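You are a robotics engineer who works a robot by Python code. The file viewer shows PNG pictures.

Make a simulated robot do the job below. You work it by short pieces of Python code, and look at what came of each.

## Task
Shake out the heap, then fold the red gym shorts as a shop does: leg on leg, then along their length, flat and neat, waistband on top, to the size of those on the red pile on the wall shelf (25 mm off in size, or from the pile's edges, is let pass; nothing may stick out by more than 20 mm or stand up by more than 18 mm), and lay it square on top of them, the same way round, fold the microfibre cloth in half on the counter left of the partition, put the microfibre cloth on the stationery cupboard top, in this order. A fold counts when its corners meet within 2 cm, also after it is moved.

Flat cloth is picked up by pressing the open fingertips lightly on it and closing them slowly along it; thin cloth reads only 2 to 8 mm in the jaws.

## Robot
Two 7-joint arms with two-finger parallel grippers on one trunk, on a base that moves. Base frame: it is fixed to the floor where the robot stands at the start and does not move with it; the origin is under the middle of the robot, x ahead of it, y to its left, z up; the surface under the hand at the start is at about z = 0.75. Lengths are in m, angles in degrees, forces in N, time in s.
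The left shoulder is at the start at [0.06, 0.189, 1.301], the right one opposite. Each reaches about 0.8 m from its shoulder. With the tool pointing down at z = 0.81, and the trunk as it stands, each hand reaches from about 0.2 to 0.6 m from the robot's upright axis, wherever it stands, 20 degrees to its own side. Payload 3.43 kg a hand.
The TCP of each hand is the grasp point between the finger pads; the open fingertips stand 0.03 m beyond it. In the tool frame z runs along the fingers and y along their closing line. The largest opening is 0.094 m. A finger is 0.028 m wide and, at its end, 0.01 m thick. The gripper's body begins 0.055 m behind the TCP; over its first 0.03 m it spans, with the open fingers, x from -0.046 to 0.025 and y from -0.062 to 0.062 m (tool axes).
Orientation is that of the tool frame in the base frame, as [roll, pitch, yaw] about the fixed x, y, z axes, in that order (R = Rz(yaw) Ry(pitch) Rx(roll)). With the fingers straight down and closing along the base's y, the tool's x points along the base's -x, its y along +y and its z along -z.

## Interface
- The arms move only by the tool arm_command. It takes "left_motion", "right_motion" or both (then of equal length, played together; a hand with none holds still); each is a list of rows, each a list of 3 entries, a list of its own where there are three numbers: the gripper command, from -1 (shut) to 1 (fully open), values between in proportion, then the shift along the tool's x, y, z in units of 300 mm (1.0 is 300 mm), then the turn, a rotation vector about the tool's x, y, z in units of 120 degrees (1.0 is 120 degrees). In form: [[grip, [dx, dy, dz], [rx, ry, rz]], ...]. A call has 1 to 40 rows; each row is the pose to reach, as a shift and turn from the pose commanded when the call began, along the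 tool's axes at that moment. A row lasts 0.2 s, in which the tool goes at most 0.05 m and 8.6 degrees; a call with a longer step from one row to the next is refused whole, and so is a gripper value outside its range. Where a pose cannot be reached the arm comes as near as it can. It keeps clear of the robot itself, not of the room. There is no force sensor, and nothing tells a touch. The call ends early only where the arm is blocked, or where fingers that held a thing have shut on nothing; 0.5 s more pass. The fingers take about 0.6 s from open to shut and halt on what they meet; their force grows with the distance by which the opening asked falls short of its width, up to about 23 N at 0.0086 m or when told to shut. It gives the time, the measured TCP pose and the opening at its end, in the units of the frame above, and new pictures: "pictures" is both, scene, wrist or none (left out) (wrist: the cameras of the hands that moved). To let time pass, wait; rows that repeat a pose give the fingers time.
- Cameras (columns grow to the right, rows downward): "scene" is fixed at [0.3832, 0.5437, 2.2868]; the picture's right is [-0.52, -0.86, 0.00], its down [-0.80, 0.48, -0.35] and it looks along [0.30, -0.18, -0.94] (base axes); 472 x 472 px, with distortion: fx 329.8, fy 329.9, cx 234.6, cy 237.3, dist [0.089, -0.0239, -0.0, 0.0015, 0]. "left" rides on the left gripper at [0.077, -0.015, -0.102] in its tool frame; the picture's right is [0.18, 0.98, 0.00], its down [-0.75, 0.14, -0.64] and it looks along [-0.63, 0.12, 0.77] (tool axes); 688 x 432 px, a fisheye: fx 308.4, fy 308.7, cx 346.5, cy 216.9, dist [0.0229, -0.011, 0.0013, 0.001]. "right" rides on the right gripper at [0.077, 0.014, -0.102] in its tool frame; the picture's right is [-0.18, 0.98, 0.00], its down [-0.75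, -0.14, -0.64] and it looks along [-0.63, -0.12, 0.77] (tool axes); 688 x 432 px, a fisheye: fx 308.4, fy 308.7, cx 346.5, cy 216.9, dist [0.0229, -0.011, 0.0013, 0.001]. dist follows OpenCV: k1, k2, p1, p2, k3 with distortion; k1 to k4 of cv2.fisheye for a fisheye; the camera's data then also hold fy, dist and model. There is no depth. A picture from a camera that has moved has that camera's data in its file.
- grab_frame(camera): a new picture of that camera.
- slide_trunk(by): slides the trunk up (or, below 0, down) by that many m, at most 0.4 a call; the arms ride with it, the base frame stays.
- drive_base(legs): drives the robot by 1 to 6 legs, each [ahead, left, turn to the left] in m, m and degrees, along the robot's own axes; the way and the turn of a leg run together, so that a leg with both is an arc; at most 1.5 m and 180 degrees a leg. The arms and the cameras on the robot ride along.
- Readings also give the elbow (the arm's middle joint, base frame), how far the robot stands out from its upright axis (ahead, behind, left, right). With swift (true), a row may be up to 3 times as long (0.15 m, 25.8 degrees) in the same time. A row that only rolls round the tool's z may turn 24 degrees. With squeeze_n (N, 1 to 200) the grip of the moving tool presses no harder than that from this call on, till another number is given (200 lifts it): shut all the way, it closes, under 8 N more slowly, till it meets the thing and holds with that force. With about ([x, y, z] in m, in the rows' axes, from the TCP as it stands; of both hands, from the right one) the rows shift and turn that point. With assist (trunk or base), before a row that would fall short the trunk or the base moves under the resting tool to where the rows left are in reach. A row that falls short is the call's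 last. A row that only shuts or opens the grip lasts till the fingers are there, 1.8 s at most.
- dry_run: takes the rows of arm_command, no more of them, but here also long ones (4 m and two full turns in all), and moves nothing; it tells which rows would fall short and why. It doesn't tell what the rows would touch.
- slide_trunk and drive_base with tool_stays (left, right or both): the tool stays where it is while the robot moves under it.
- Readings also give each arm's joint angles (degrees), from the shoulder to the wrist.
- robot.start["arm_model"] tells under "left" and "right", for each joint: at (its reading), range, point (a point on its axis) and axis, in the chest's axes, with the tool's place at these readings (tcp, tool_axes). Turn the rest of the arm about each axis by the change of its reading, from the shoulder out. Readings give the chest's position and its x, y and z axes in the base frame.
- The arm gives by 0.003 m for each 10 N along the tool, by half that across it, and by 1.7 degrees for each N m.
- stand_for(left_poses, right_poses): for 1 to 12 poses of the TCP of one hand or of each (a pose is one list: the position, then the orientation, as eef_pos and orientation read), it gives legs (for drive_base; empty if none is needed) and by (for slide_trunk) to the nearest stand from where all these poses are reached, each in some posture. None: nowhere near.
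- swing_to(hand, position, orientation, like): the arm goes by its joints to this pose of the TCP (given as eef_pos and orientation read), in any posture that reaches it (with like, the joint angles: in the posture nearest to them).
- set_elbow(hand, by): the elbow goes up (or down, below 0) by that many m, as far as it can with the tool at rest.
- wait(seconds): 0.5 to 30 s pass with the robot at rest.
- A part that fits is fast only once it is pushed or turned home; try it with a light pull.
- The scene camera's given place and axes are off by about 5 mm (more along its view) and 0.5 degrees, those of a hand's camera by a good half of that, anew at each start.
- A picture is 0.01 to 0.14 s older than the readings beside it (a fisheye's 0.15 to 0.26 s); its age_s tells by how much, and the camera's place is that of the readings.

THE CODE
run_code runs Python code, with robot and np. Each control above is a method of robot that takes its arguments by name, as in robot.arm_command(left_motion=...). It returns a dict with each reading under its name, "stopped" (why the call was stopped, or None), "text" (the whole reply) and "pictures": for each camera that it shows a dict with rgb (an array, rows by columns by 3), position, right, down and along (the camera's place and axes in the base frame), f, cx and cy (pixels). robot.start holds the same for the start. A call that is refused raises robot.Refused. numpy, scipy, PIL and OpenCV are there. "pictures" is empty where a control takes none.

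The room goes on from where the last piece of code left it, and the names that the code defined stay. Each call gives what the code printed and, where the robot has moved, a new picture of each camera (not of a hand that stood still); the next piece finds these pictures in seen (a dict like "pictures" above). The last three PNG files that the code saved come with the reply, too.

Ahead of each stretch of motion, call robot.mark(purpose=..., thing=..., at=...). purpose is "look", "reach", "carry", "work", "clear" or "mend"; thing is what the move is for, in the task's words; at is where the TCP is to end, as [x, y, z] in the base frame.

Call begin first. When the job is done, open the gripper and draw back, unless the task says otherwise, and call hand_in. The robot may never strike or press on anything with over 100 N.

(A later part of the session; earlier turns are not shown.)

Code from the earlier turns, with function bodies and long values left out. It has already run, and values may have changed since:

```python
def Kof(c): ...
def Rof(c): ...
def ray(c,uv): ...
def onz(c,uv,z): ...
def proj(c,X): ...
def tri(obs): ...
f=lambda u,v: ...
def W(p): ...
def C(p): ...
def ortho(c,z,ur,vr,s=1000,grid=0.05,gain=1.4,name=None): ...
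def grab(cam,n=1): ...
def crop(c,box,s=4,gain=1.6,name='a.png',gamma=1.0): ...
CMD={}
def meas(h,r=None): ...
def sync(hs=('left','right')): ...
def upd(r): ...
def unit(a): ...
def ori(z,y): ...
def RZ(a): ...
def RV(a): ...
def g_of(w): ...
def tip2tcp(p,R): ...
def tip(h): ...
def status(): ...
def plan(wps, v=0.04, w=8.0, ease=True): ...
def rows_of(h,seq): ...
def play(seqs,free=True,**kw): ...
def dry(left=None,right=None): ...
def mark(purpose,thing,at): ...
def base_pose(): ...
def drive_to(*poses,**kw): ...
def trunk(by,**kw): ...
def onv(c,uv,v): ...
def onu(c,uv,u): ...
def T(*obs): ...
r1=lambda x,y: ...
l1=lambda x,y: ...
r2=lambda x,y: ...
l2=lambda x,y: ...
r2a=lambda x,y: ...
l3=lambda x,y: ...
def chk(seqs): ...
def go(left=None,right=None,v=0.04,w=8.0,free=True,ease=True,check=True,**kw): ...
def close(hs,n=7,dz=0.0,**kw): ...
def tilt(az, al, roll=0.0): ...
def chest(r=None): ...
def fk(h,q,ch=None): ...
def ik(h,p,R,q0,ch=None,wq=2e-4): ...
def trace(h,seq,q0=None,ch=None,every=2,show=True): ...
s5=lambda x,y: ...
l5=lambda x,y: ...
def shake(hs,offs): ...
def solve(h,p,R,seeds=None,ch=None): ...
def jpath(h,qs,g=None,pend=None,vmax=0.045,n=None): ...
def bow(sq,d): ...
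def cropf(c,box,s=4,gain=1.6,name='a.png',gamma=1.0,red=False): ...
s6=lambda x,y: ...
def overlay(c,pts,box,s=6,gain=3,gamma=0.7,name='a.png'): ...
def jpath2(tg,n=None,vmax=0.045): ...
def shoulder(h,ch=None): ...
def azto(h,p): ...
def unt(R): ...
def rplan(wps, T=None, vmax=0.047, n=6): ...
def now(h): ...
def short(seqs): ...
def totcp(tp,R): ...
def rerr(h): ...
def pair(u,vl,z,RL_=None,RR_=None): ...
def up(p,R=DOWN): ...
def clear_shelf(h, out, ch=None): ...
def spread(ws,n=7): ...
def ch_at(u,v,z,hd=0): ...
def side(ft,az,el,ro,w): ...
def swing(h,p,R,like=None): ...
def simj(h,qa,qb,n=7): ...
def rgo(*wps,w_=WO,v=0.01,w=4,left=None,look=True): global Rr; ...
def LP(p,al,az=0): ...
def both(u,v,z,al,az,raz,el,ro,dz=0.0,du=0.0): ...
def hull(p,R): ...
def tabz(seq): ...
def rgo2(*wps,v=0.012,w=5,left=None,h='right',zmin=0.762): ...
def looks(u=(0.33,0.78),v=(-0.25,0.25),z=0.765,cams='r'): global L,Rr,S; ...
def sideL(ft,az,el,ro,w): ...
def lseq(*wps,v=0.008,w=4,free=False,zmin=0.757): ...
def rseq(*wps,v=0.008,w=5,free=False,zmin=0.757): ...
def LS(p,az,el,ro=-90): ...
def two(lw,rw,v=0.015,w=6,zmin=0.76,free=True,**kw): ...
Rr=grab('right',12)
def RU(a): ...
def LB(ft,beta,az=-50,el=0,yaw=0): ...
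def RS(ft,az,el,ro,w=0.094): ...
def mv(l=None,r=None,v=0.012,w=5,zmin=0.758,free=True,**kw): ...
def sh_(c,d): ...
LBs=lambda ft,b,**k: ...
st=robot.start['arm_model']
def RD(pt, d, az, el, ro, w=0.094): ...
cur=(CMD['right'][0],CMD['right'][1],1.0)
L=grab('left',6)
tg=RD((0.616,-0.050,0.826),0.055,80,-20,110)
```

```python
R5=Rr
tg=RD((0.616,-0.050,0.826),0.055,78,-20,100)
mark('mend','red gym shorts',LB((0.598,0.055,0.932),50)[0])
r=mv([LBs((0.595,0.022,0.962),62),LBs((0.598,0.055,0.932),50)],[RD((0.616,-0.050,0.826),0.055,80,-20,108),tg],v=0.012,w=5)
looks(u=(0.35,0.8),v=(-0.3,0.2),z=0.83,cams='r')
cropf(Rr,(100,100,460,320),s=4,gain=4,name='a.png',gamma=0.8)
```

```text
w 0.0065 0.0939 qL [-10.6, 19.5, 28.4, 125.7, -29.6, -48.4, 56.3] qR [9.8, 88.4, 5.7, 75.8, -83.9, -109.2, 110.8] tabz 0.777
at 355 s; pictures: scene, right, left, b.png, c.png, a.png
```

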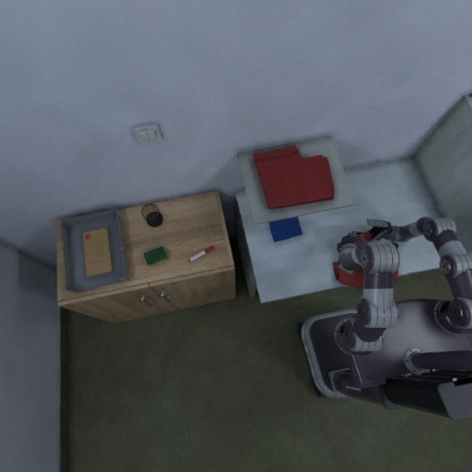

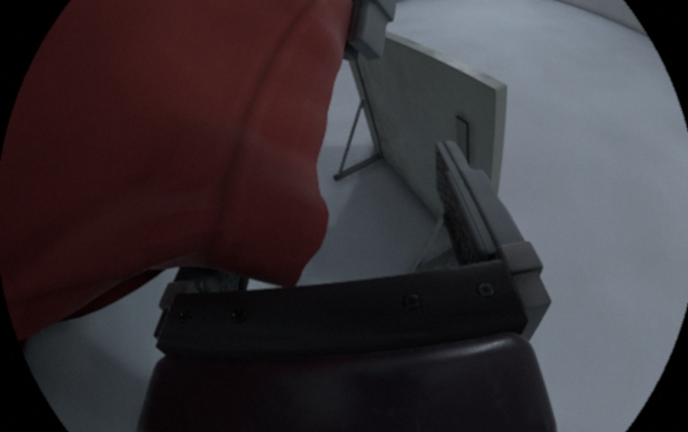

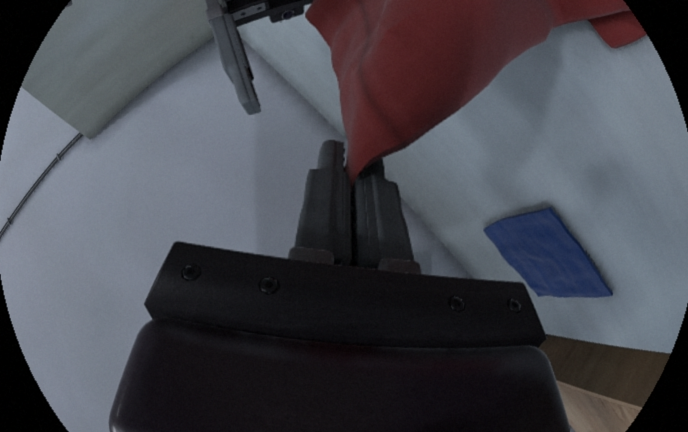

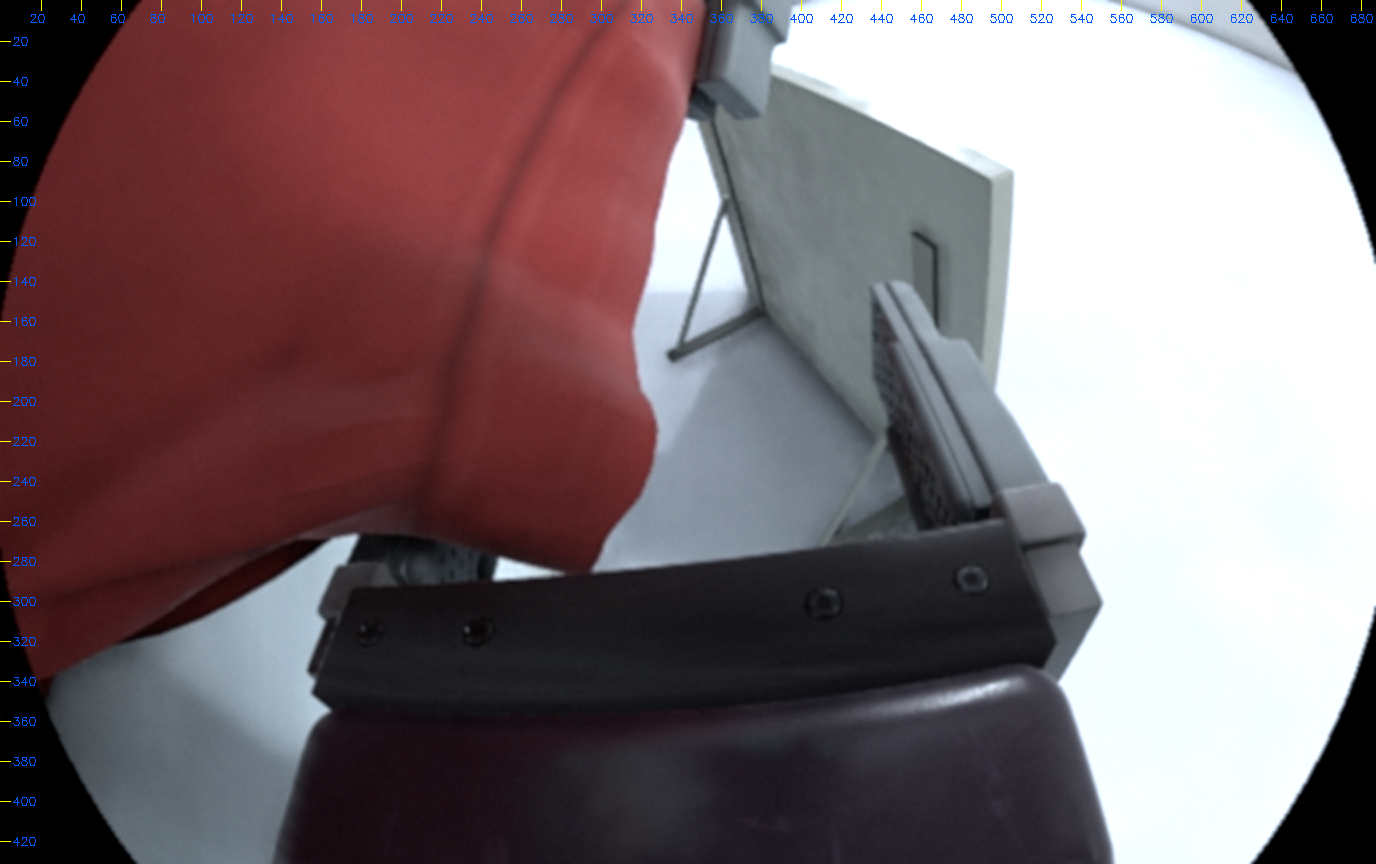

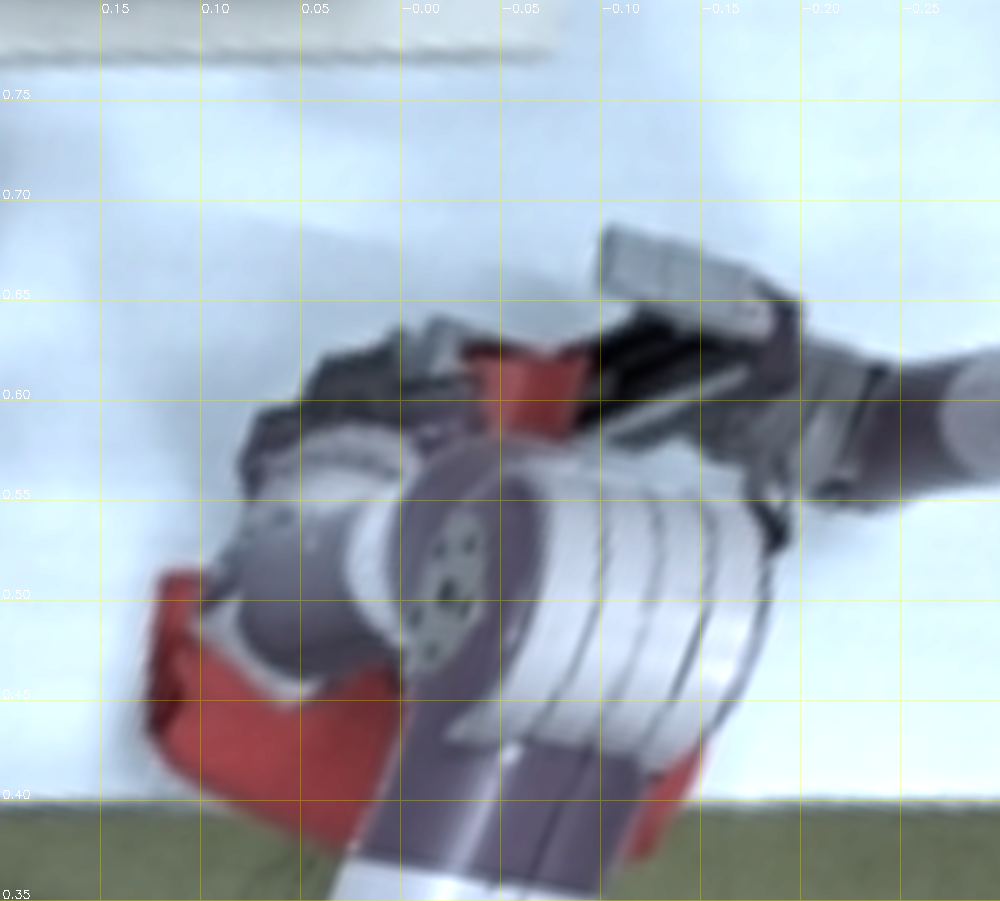

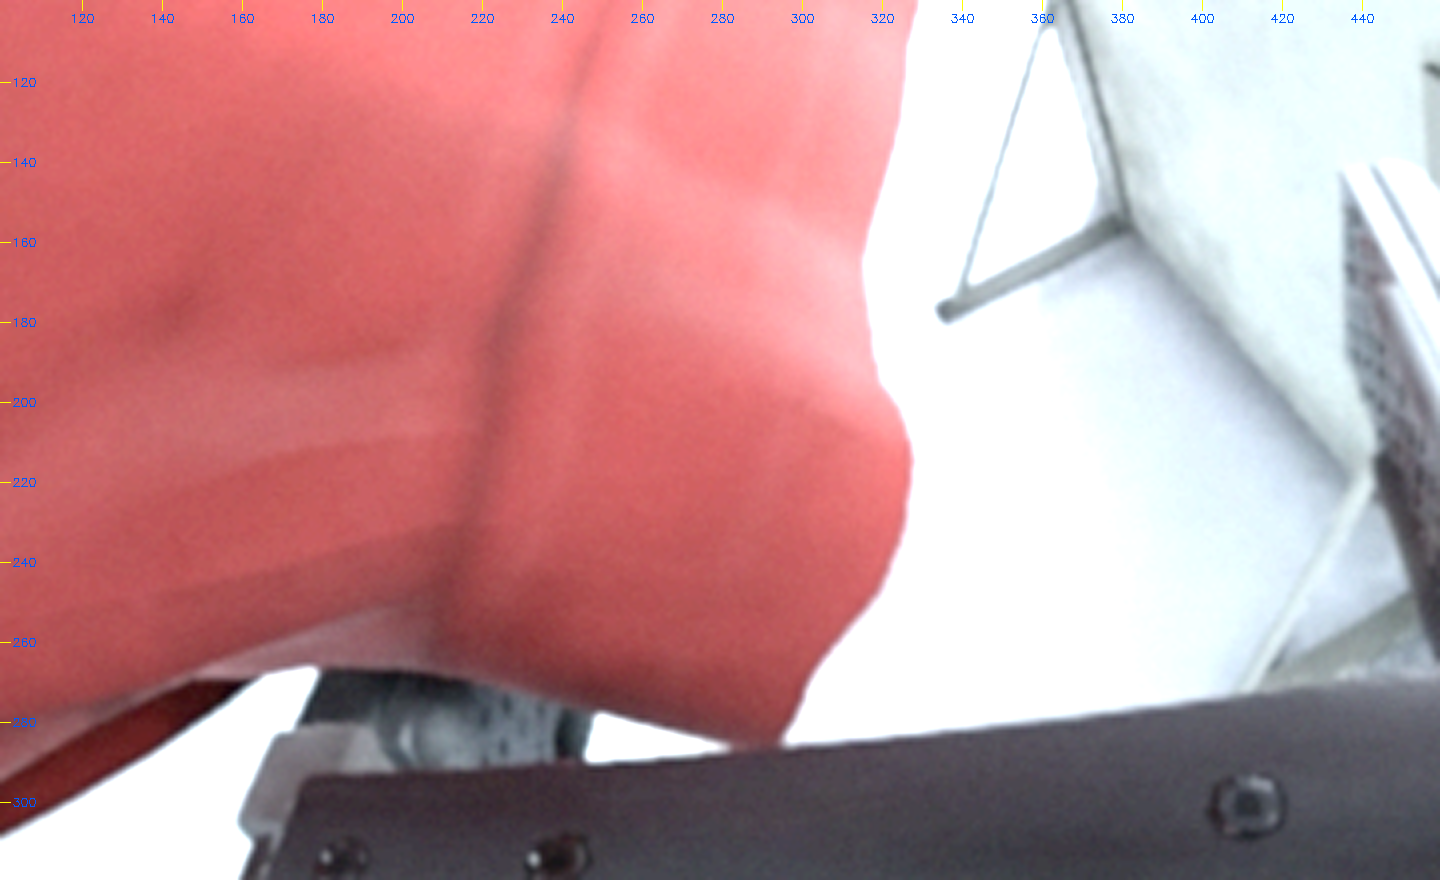

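```python
L=grab('left',10); cropf(L,(200,0,560,220),s=4,gain=2.5,name='a.png',gamma=0.8)
p,R=CMD['right']
def loc(c,px,y):
    # point on ray where tool-y offset equals y -> (x,y,depth)
    d=C(ray(c,[px]))[0]; o=C(c['position']); dl=R.T@d; ol=R.T@(o-p); t=(y-ol[1])/dl[1]; X=ol+t*dl; return np.array([X[0],X[1],0.03-X[2]]).round(3)
def locx(c,px,x):
    d=C(ray(c,[px]))[0]; o=C(c['position']); dl=R.T@d; ol=R.T@(o-p); t=(x-ol[0])/dl[0]; X=ol+t*dl; return np.array([X[0],X[1],0.03-X[2]]).round(3)
for n,px in [('outer stitch end',(210,267)),('outer corner',(292,287)),('hump',(327,215)),('inner edge',(165,268)),('inner edge2',(100,308))]:
    print(n,[locx(Rr,px,x).tolist() for x in (0.03,0.015,0.0,-0.015)])
```

```text
outer stitch end [[0.03, -0.029, 0.086], [0.015, -0.042, 0.071], [0.0, -0.056, 0.056], [-0.015, -0.069, 0.042]]
outer corner [[0.03, -0.006, 0.094], [0.015, -0.012, 0.082], [0.0, -0.019, 0.07], [-0.015, -0.025, 0.058]]
hump [[0.03, 0.001, 0.072], [0.015, -0.004, 0.053], [0.0, -0.008, 0.034], [-0.015, -0.013, 0.016]]
inner edge [[0.03, -0.044, 0.084], [0.015, -0.063, 0.069], [0.0, -0.081, 0.055], [-0.015, -0.1, 0.04]]
inner edge2 [[0.03, -0.064, 0.098], [0.015, -0.089, 0.087], [0.0, -0.114, 0.077], [-0.015, -0.139, 0.066]]
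at 355 s; pictures: a.png
```

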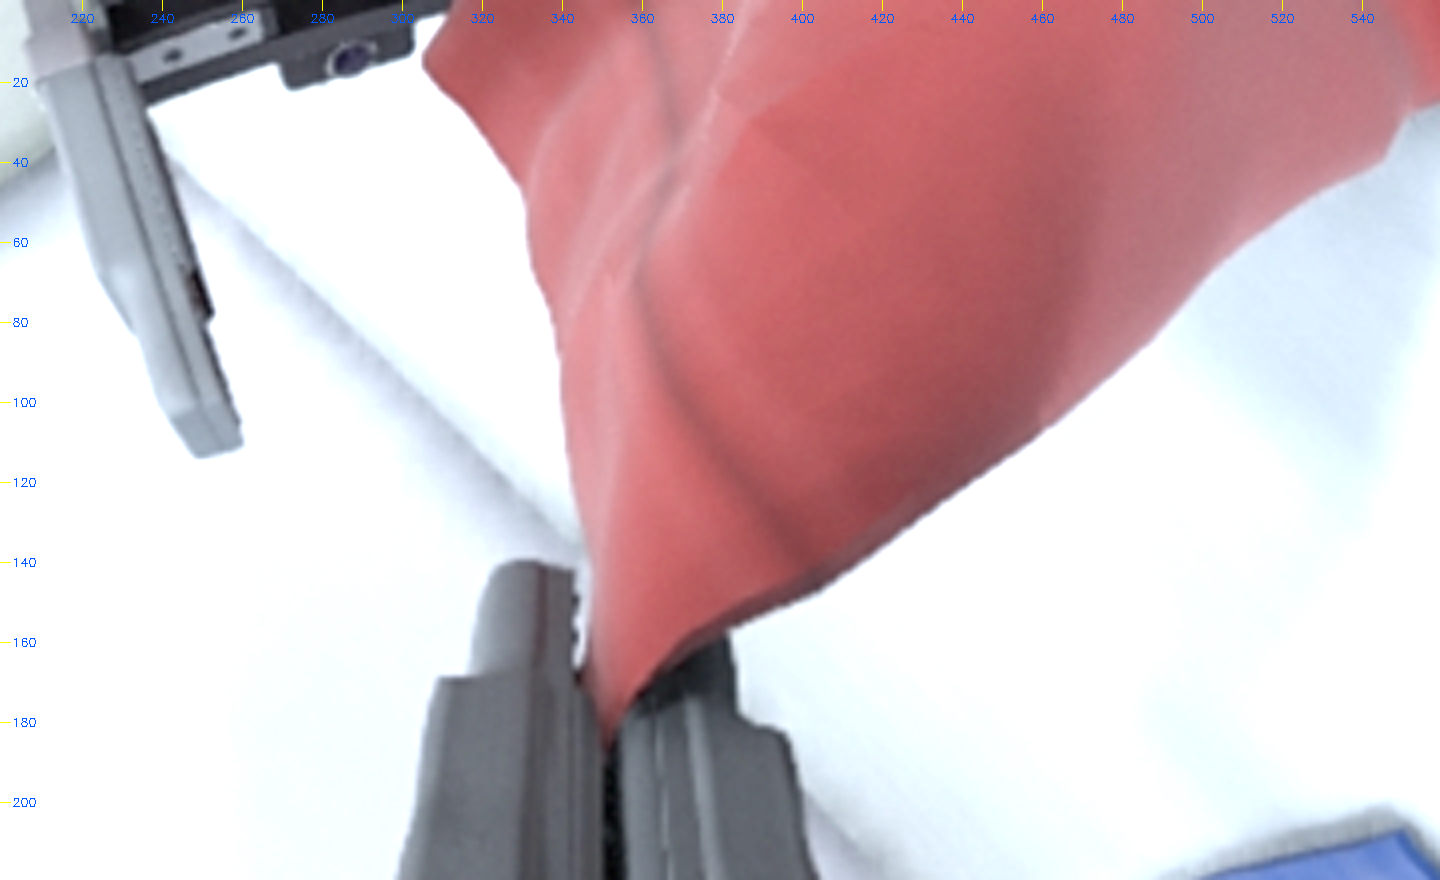

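```python
p,R=CMD['right']; pm=p+R@[0,-0.047,0.0]; print(pm.round(3))
tg=RD(pm,0.03,72,-20,91)
mark('mend','red gym shorts',LB((0.600,0.086,0.906),35)[0])
r=mv([LBs((0.600,0.086,0.906),35)],[tg],v=0.008,w=4)
looks(u=(0.35,0.8),v=(-0.3,0.2),z=0.83,cams='lr')
cropf(Rr,(100,100,460,320),s=4,gain=4,name='c.png',gamma=0.8)
```

```text
[ 0.621 -0.027  0.835]
w 0.0065 0.0939 qL [3.7, 30.4, 32.6, 120.2, -47.4, -66.1, 63.5] qR [9.4, 85.0, 9.7, 81.4, -79.5, -109.3, 94.8] tabz 0.785
at 358 s; pictures: scene, right, left, b.png, a.png, c.png
```

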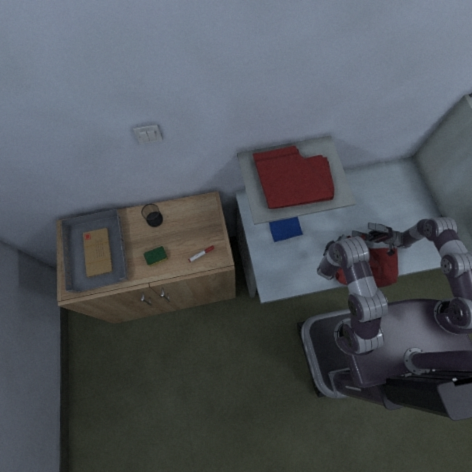

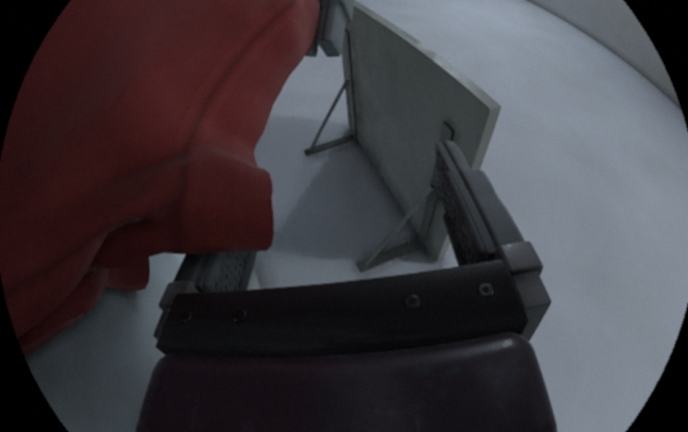

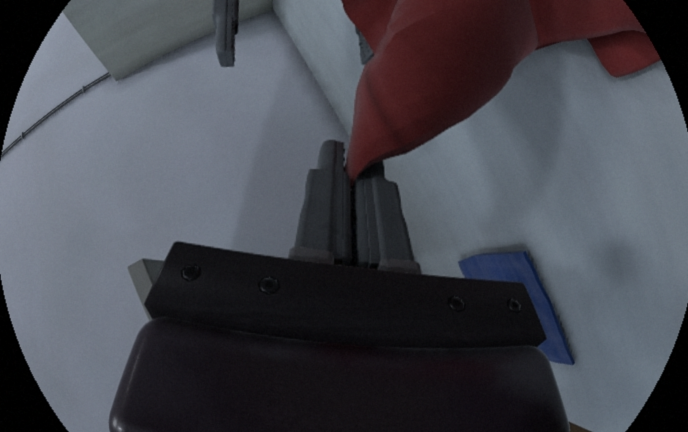

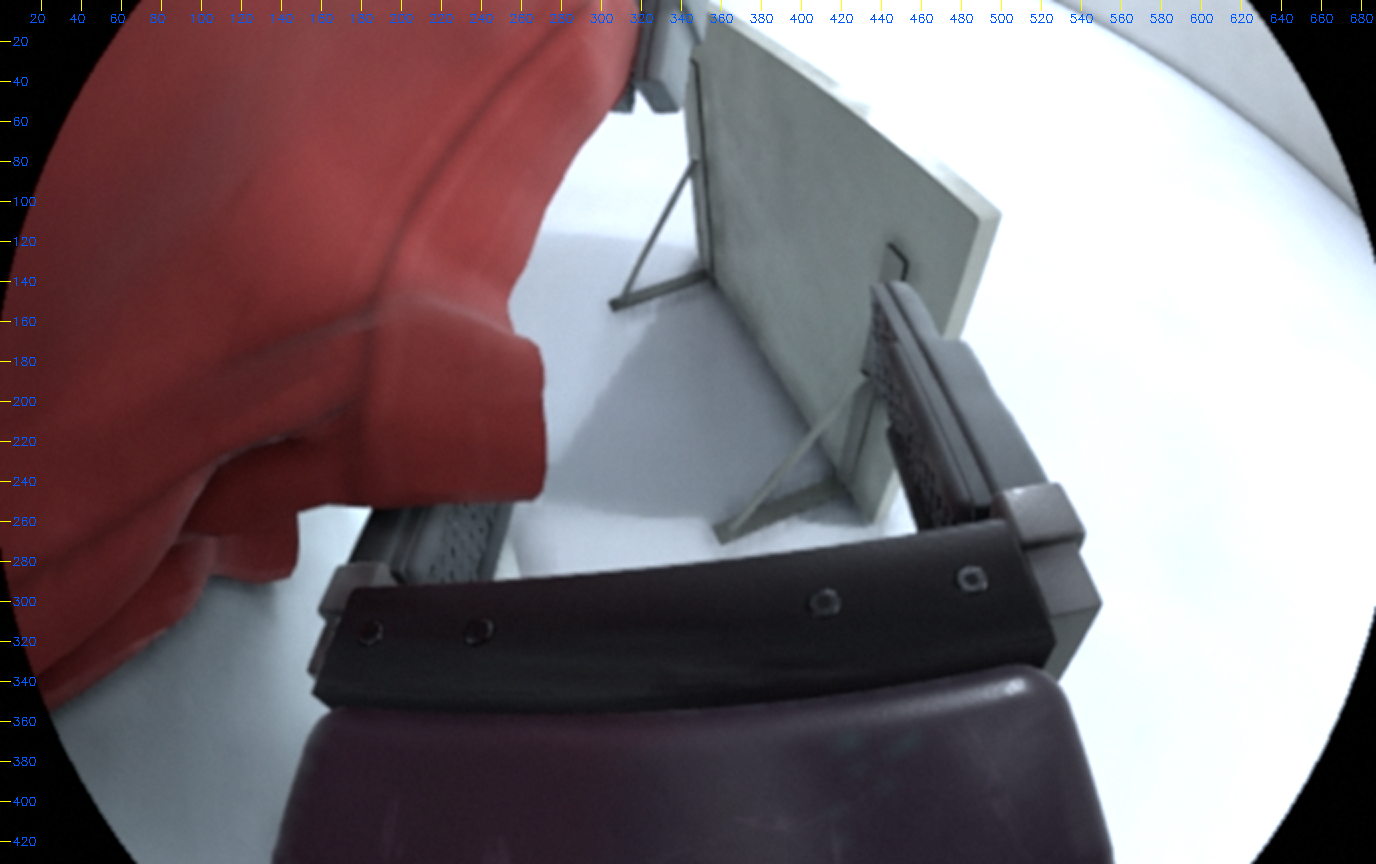

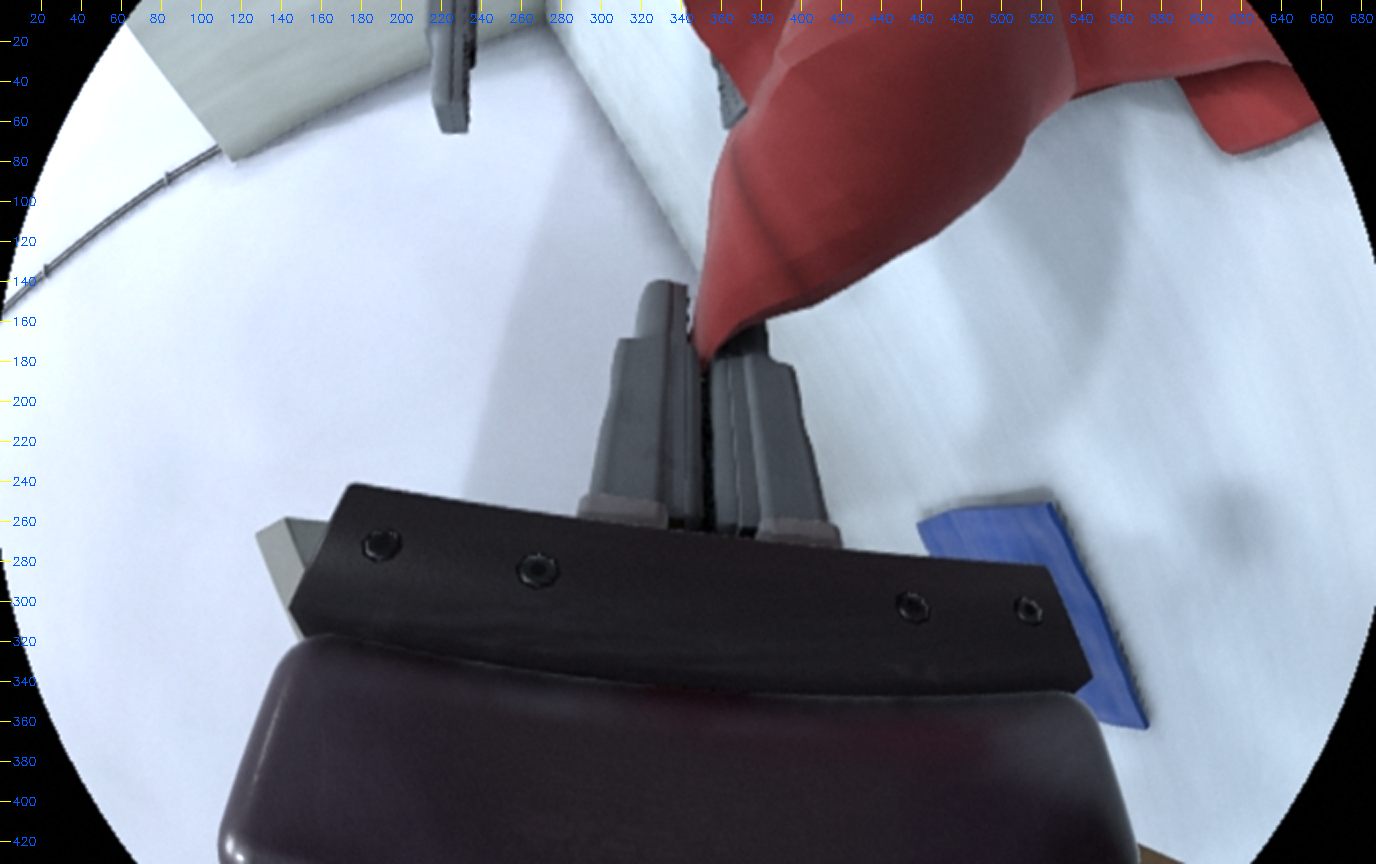

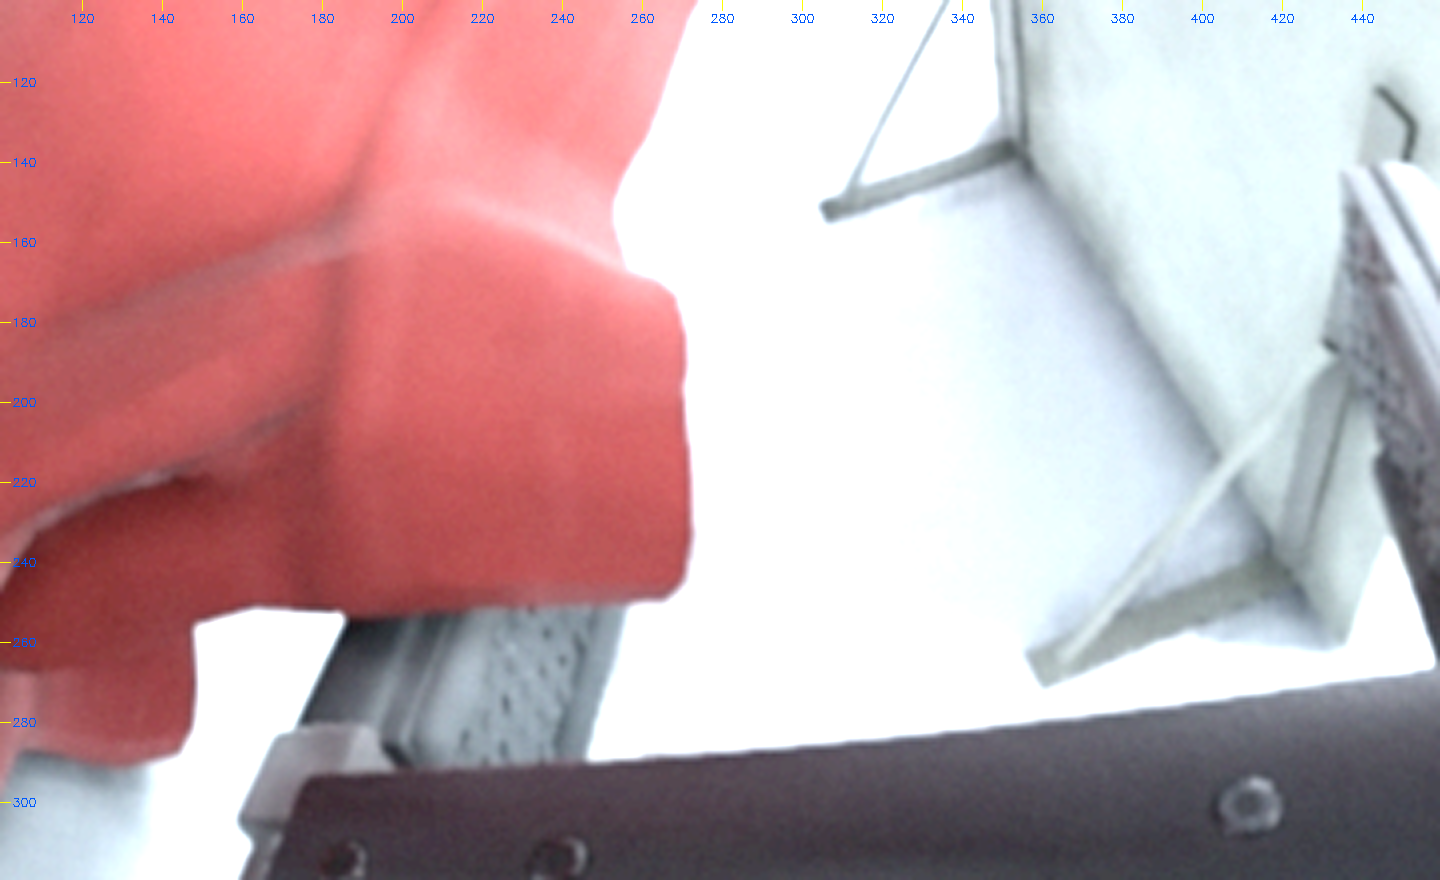

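```python
tg=RD((0.597,-0.050,0.828),0.055,78,-19,123)
mark('mend','red gym shorts',tg[0])
r=mv([LBs((0.595,0.045,0.97),45),LBs((0.589,-0.015,1.025),55),LBs((0.587,-0.045,1.042),60),LBs((0.587,-0.045,1.042),60)],
     [RD((0.615,-0.06,0.815),0.055,75,-12,103),RD((0.607,-0.07,0.806),0.055,78,-4,118),RD((0.599,-0.055,0.806),0.055,78,-4,122),tg],v=0.018,w=6)
looks(u=(0.35,0.8),v=(-0.3,0.2),z=0.83,cams='r')
L=grab('left',6); cropf(L,(300,100,420,220),s=6,gain=3,name='a.png',gamma=0.8)
```

```text
w 0.0065 0.0939 qL [-36.0, 7.0, 15.3, 122.0, 16.2, -13.3, 29.5] qR [10.2, 88.7, 5.6, 75.8, -84.6, -108.3, 133.3] tabz 0.762
at 361 s; pictures: scene, right, left, b.png, c.png, a.png
```

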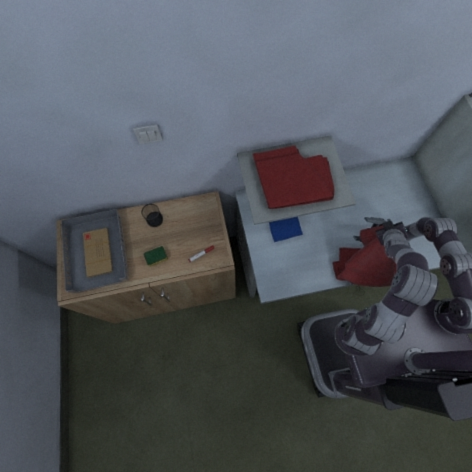

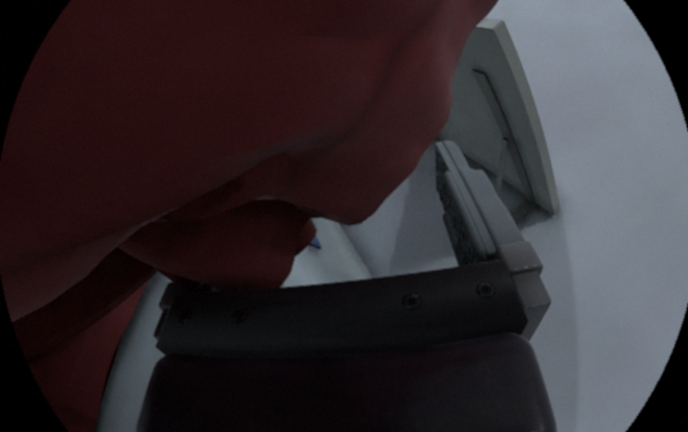

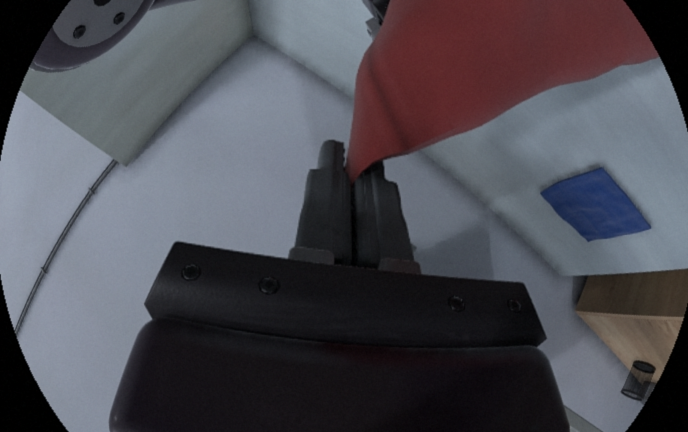

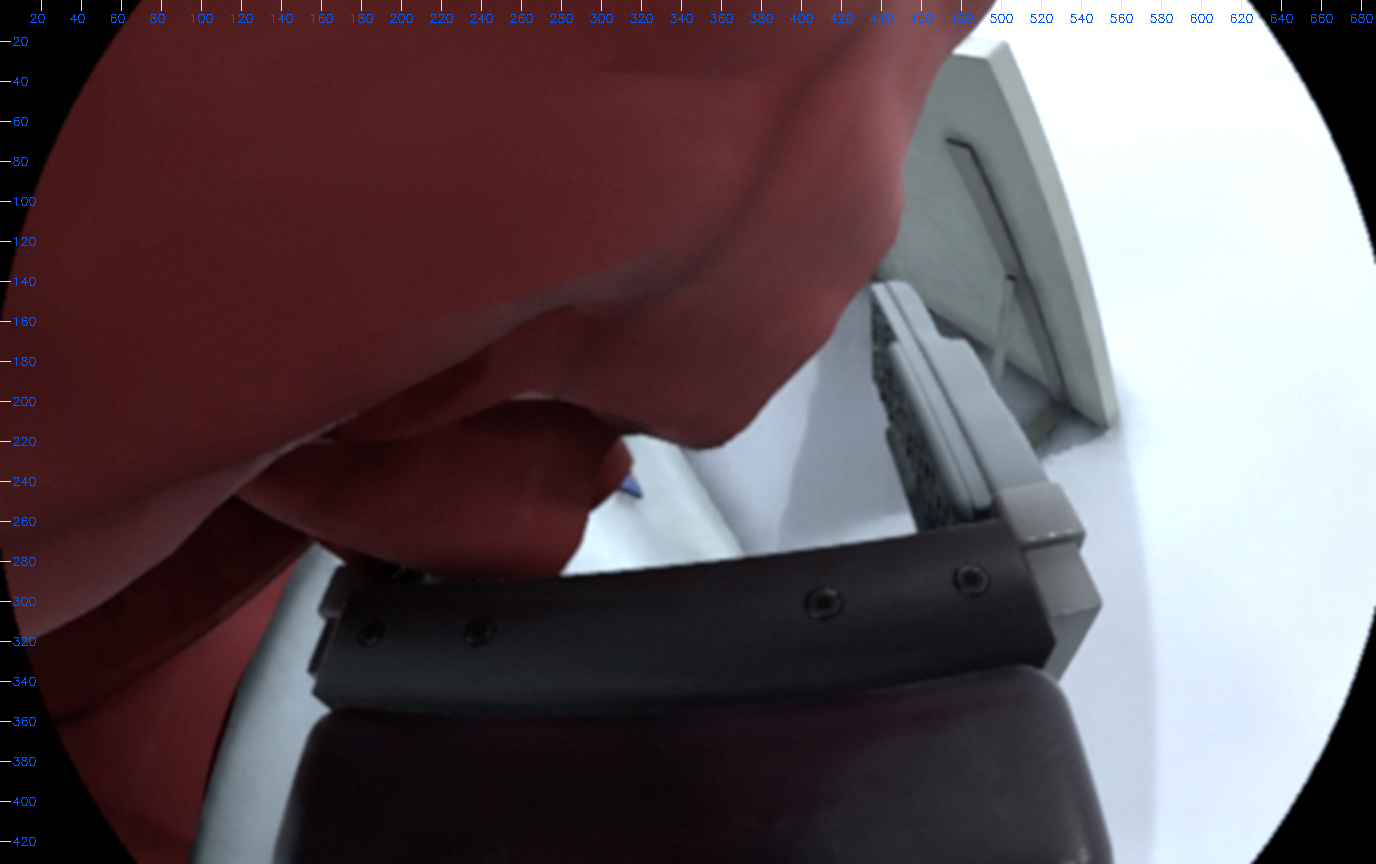

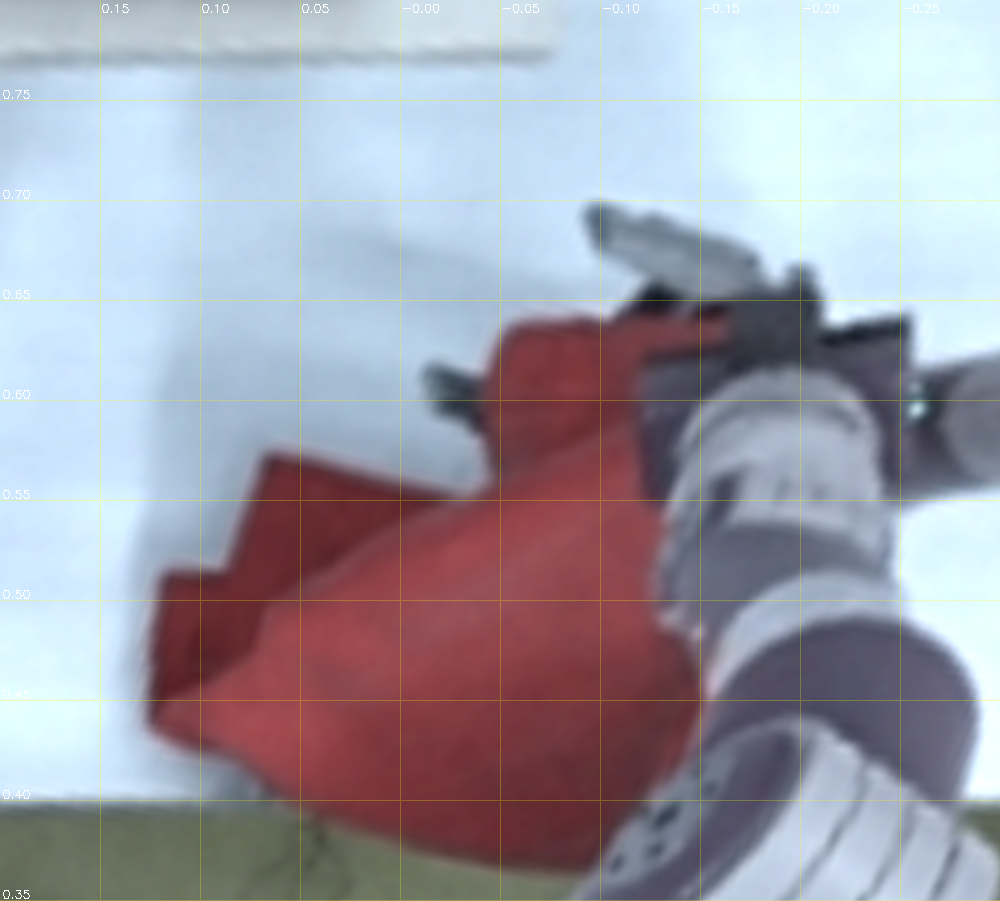

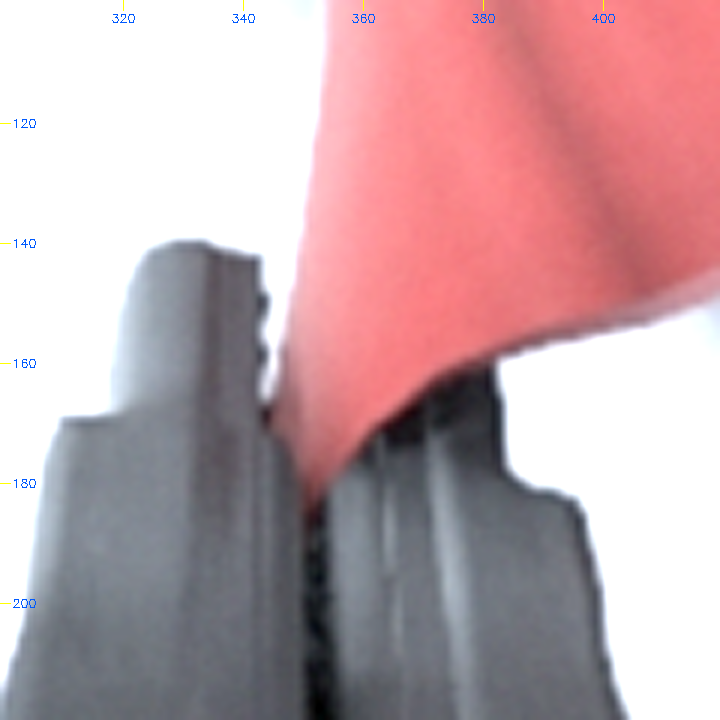

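```python
Rr=grab('right',14); R6=Rr
cropf(Rr,(100,110,460,330),s=4,gain=5,name='a.png',gamma=0.8)
p,R=CMD['right']
for n,px in [('outer stitch end',(280,197)),('outer corner',(358,222)),('outer bulge',(452,100)),('inner edge',(290,260)),('inner low',(280,286)),('inner left',(180,275))]:
    print(n,[locx(Rr,px,x).tolist() for x in (0.03,0.015,0.0,-0.015)],[onu(Rr,[px],u)[0].round(3).tolist() for u in (0.595,0.625)])
S=grab('scene',24); cropf(S,(345,210,395,260),s=20,gain=2.2,name='b.png')
```

```text
outer stitch end [[0.03, -0.014, 0.061], [0.015, -0.023, 0.038], [0.0, -0.032, 0.016], [-0.015, -0.041, -0.006]] [[0.595, -0.051, 0.862], [0.625, 0.005, 0.845]]
outer corner [[0.03, 0.008, 0.077], [0.015, 0.006, 0.059], [0.0, 0.004, 0.042], [-0.015, 0.002, 0.024]] [[0.595, -0.089, 0.88], [0.625, -0.056, 0.873]]
outer bulge [[0.03, 0.052, 0.006], [0.015, 0.064, -0.034], [0.0, 0.076, -0.074], [-0.015, 0.087, -0.114]] [[0.595, -0.083, 0.92], [0.625, -0.046, 0.937]]
inner edge [[0.03, -0.008, 0.086], [0.015, -0.014, 0.072], [0.0, -0.021, 0.057], [-0.015, -0.028, 0.043]] [[0.595, -0.08, 0.857], [0.625, -0.042, 0.837]]
inner low [[0.03, -0.009, 0.093], [0.015, -0.016, 0.081], [0.0, -0.023, 0.069], [-0.015, -0.031, 0.057]] [[0.595, -0.085, 0.851], [0.625, -0.049, 0.826]]
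inner left [[0.03, -0.038, 0.088], [0.015, -0.054, 0.074], [0.0, -0.07, 0.06], [-0.015, -0.087, 0.046]] [[0.595, -0.021, 0.787], [0.625, 0.053, 0.725]]
at 361 s; pictures: a.png, b.png
```

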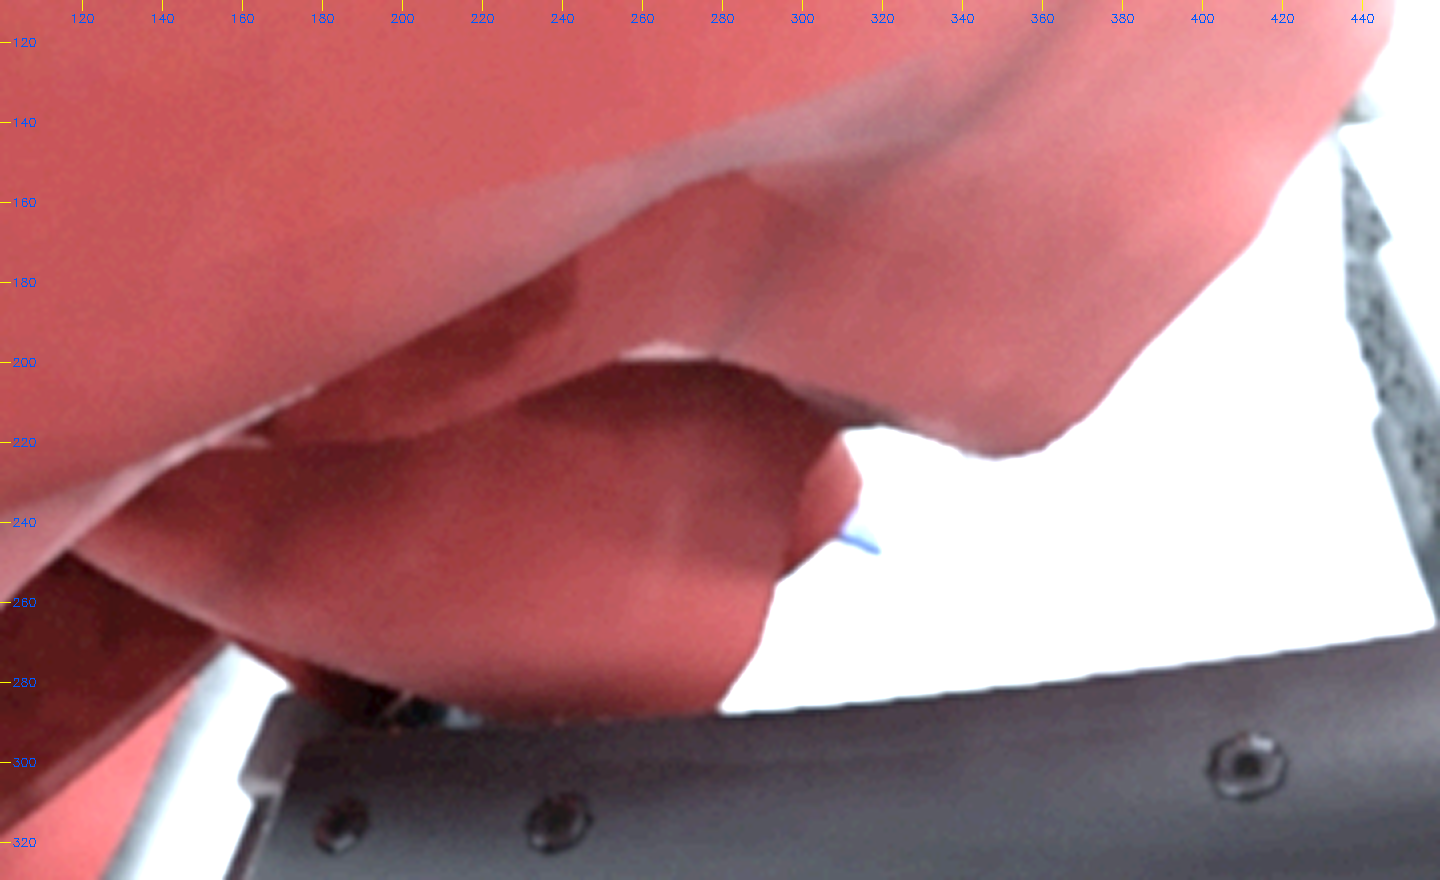

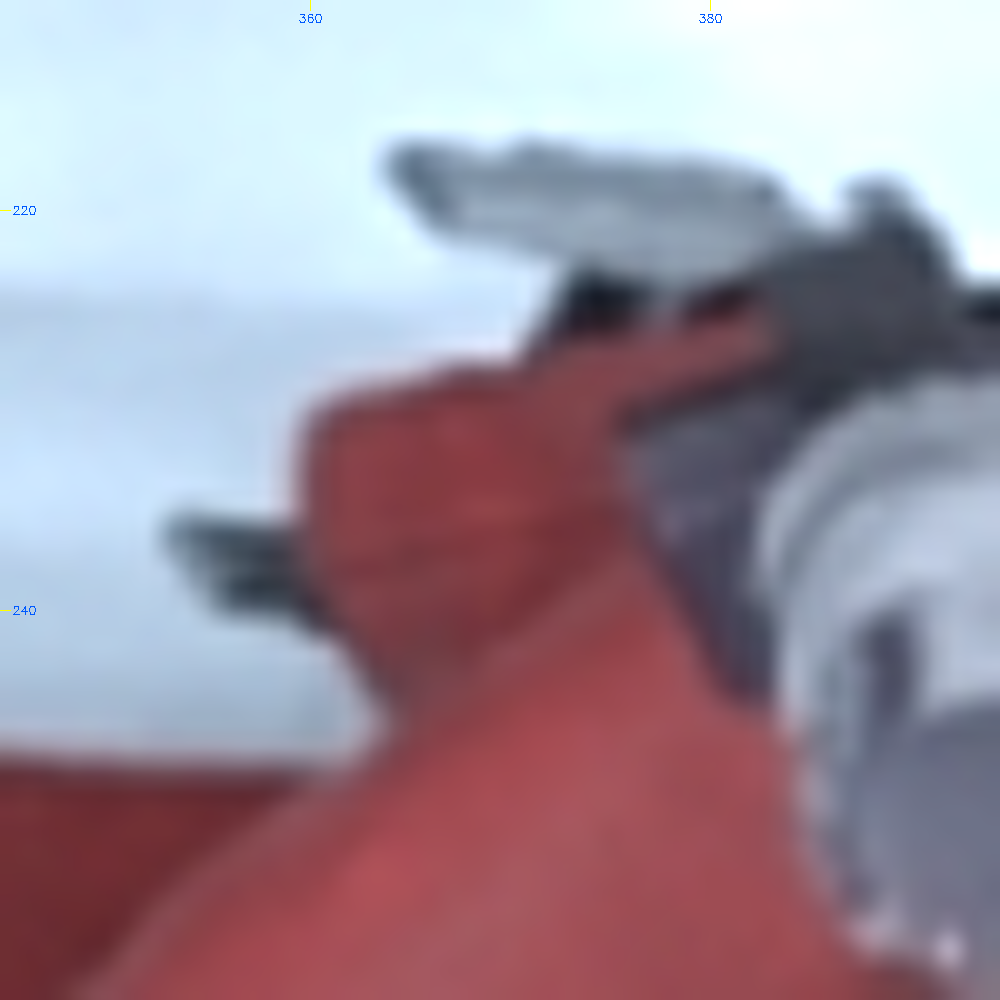

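```python
mark('mend','red gym shorts',LB((0.587,-0.045,1.082),62)[0])
r=mv([LBs((0.587,-0.045,1.082),62)],None,v=0.012,w=6)
looks(u=(0.35,0.8),v=(-0.3,0.2),z=0.83,cams='r')
cropf(Rr,(140,100,540,330),s=3.5,gain=5,name='a.png',gamma=0.8)
```

```text
w 0.0065 0.0939 qL [-36.8, 12.3, -4.0, 128.4, 53.3, -6.8, -8.9] qR [10.2, 88.7, 5.5, 75.8, -84.5, -108.3, 133.3] tabz 1.056
at 363 s; pictures: scene, left, b.png, c.png, a.png
```

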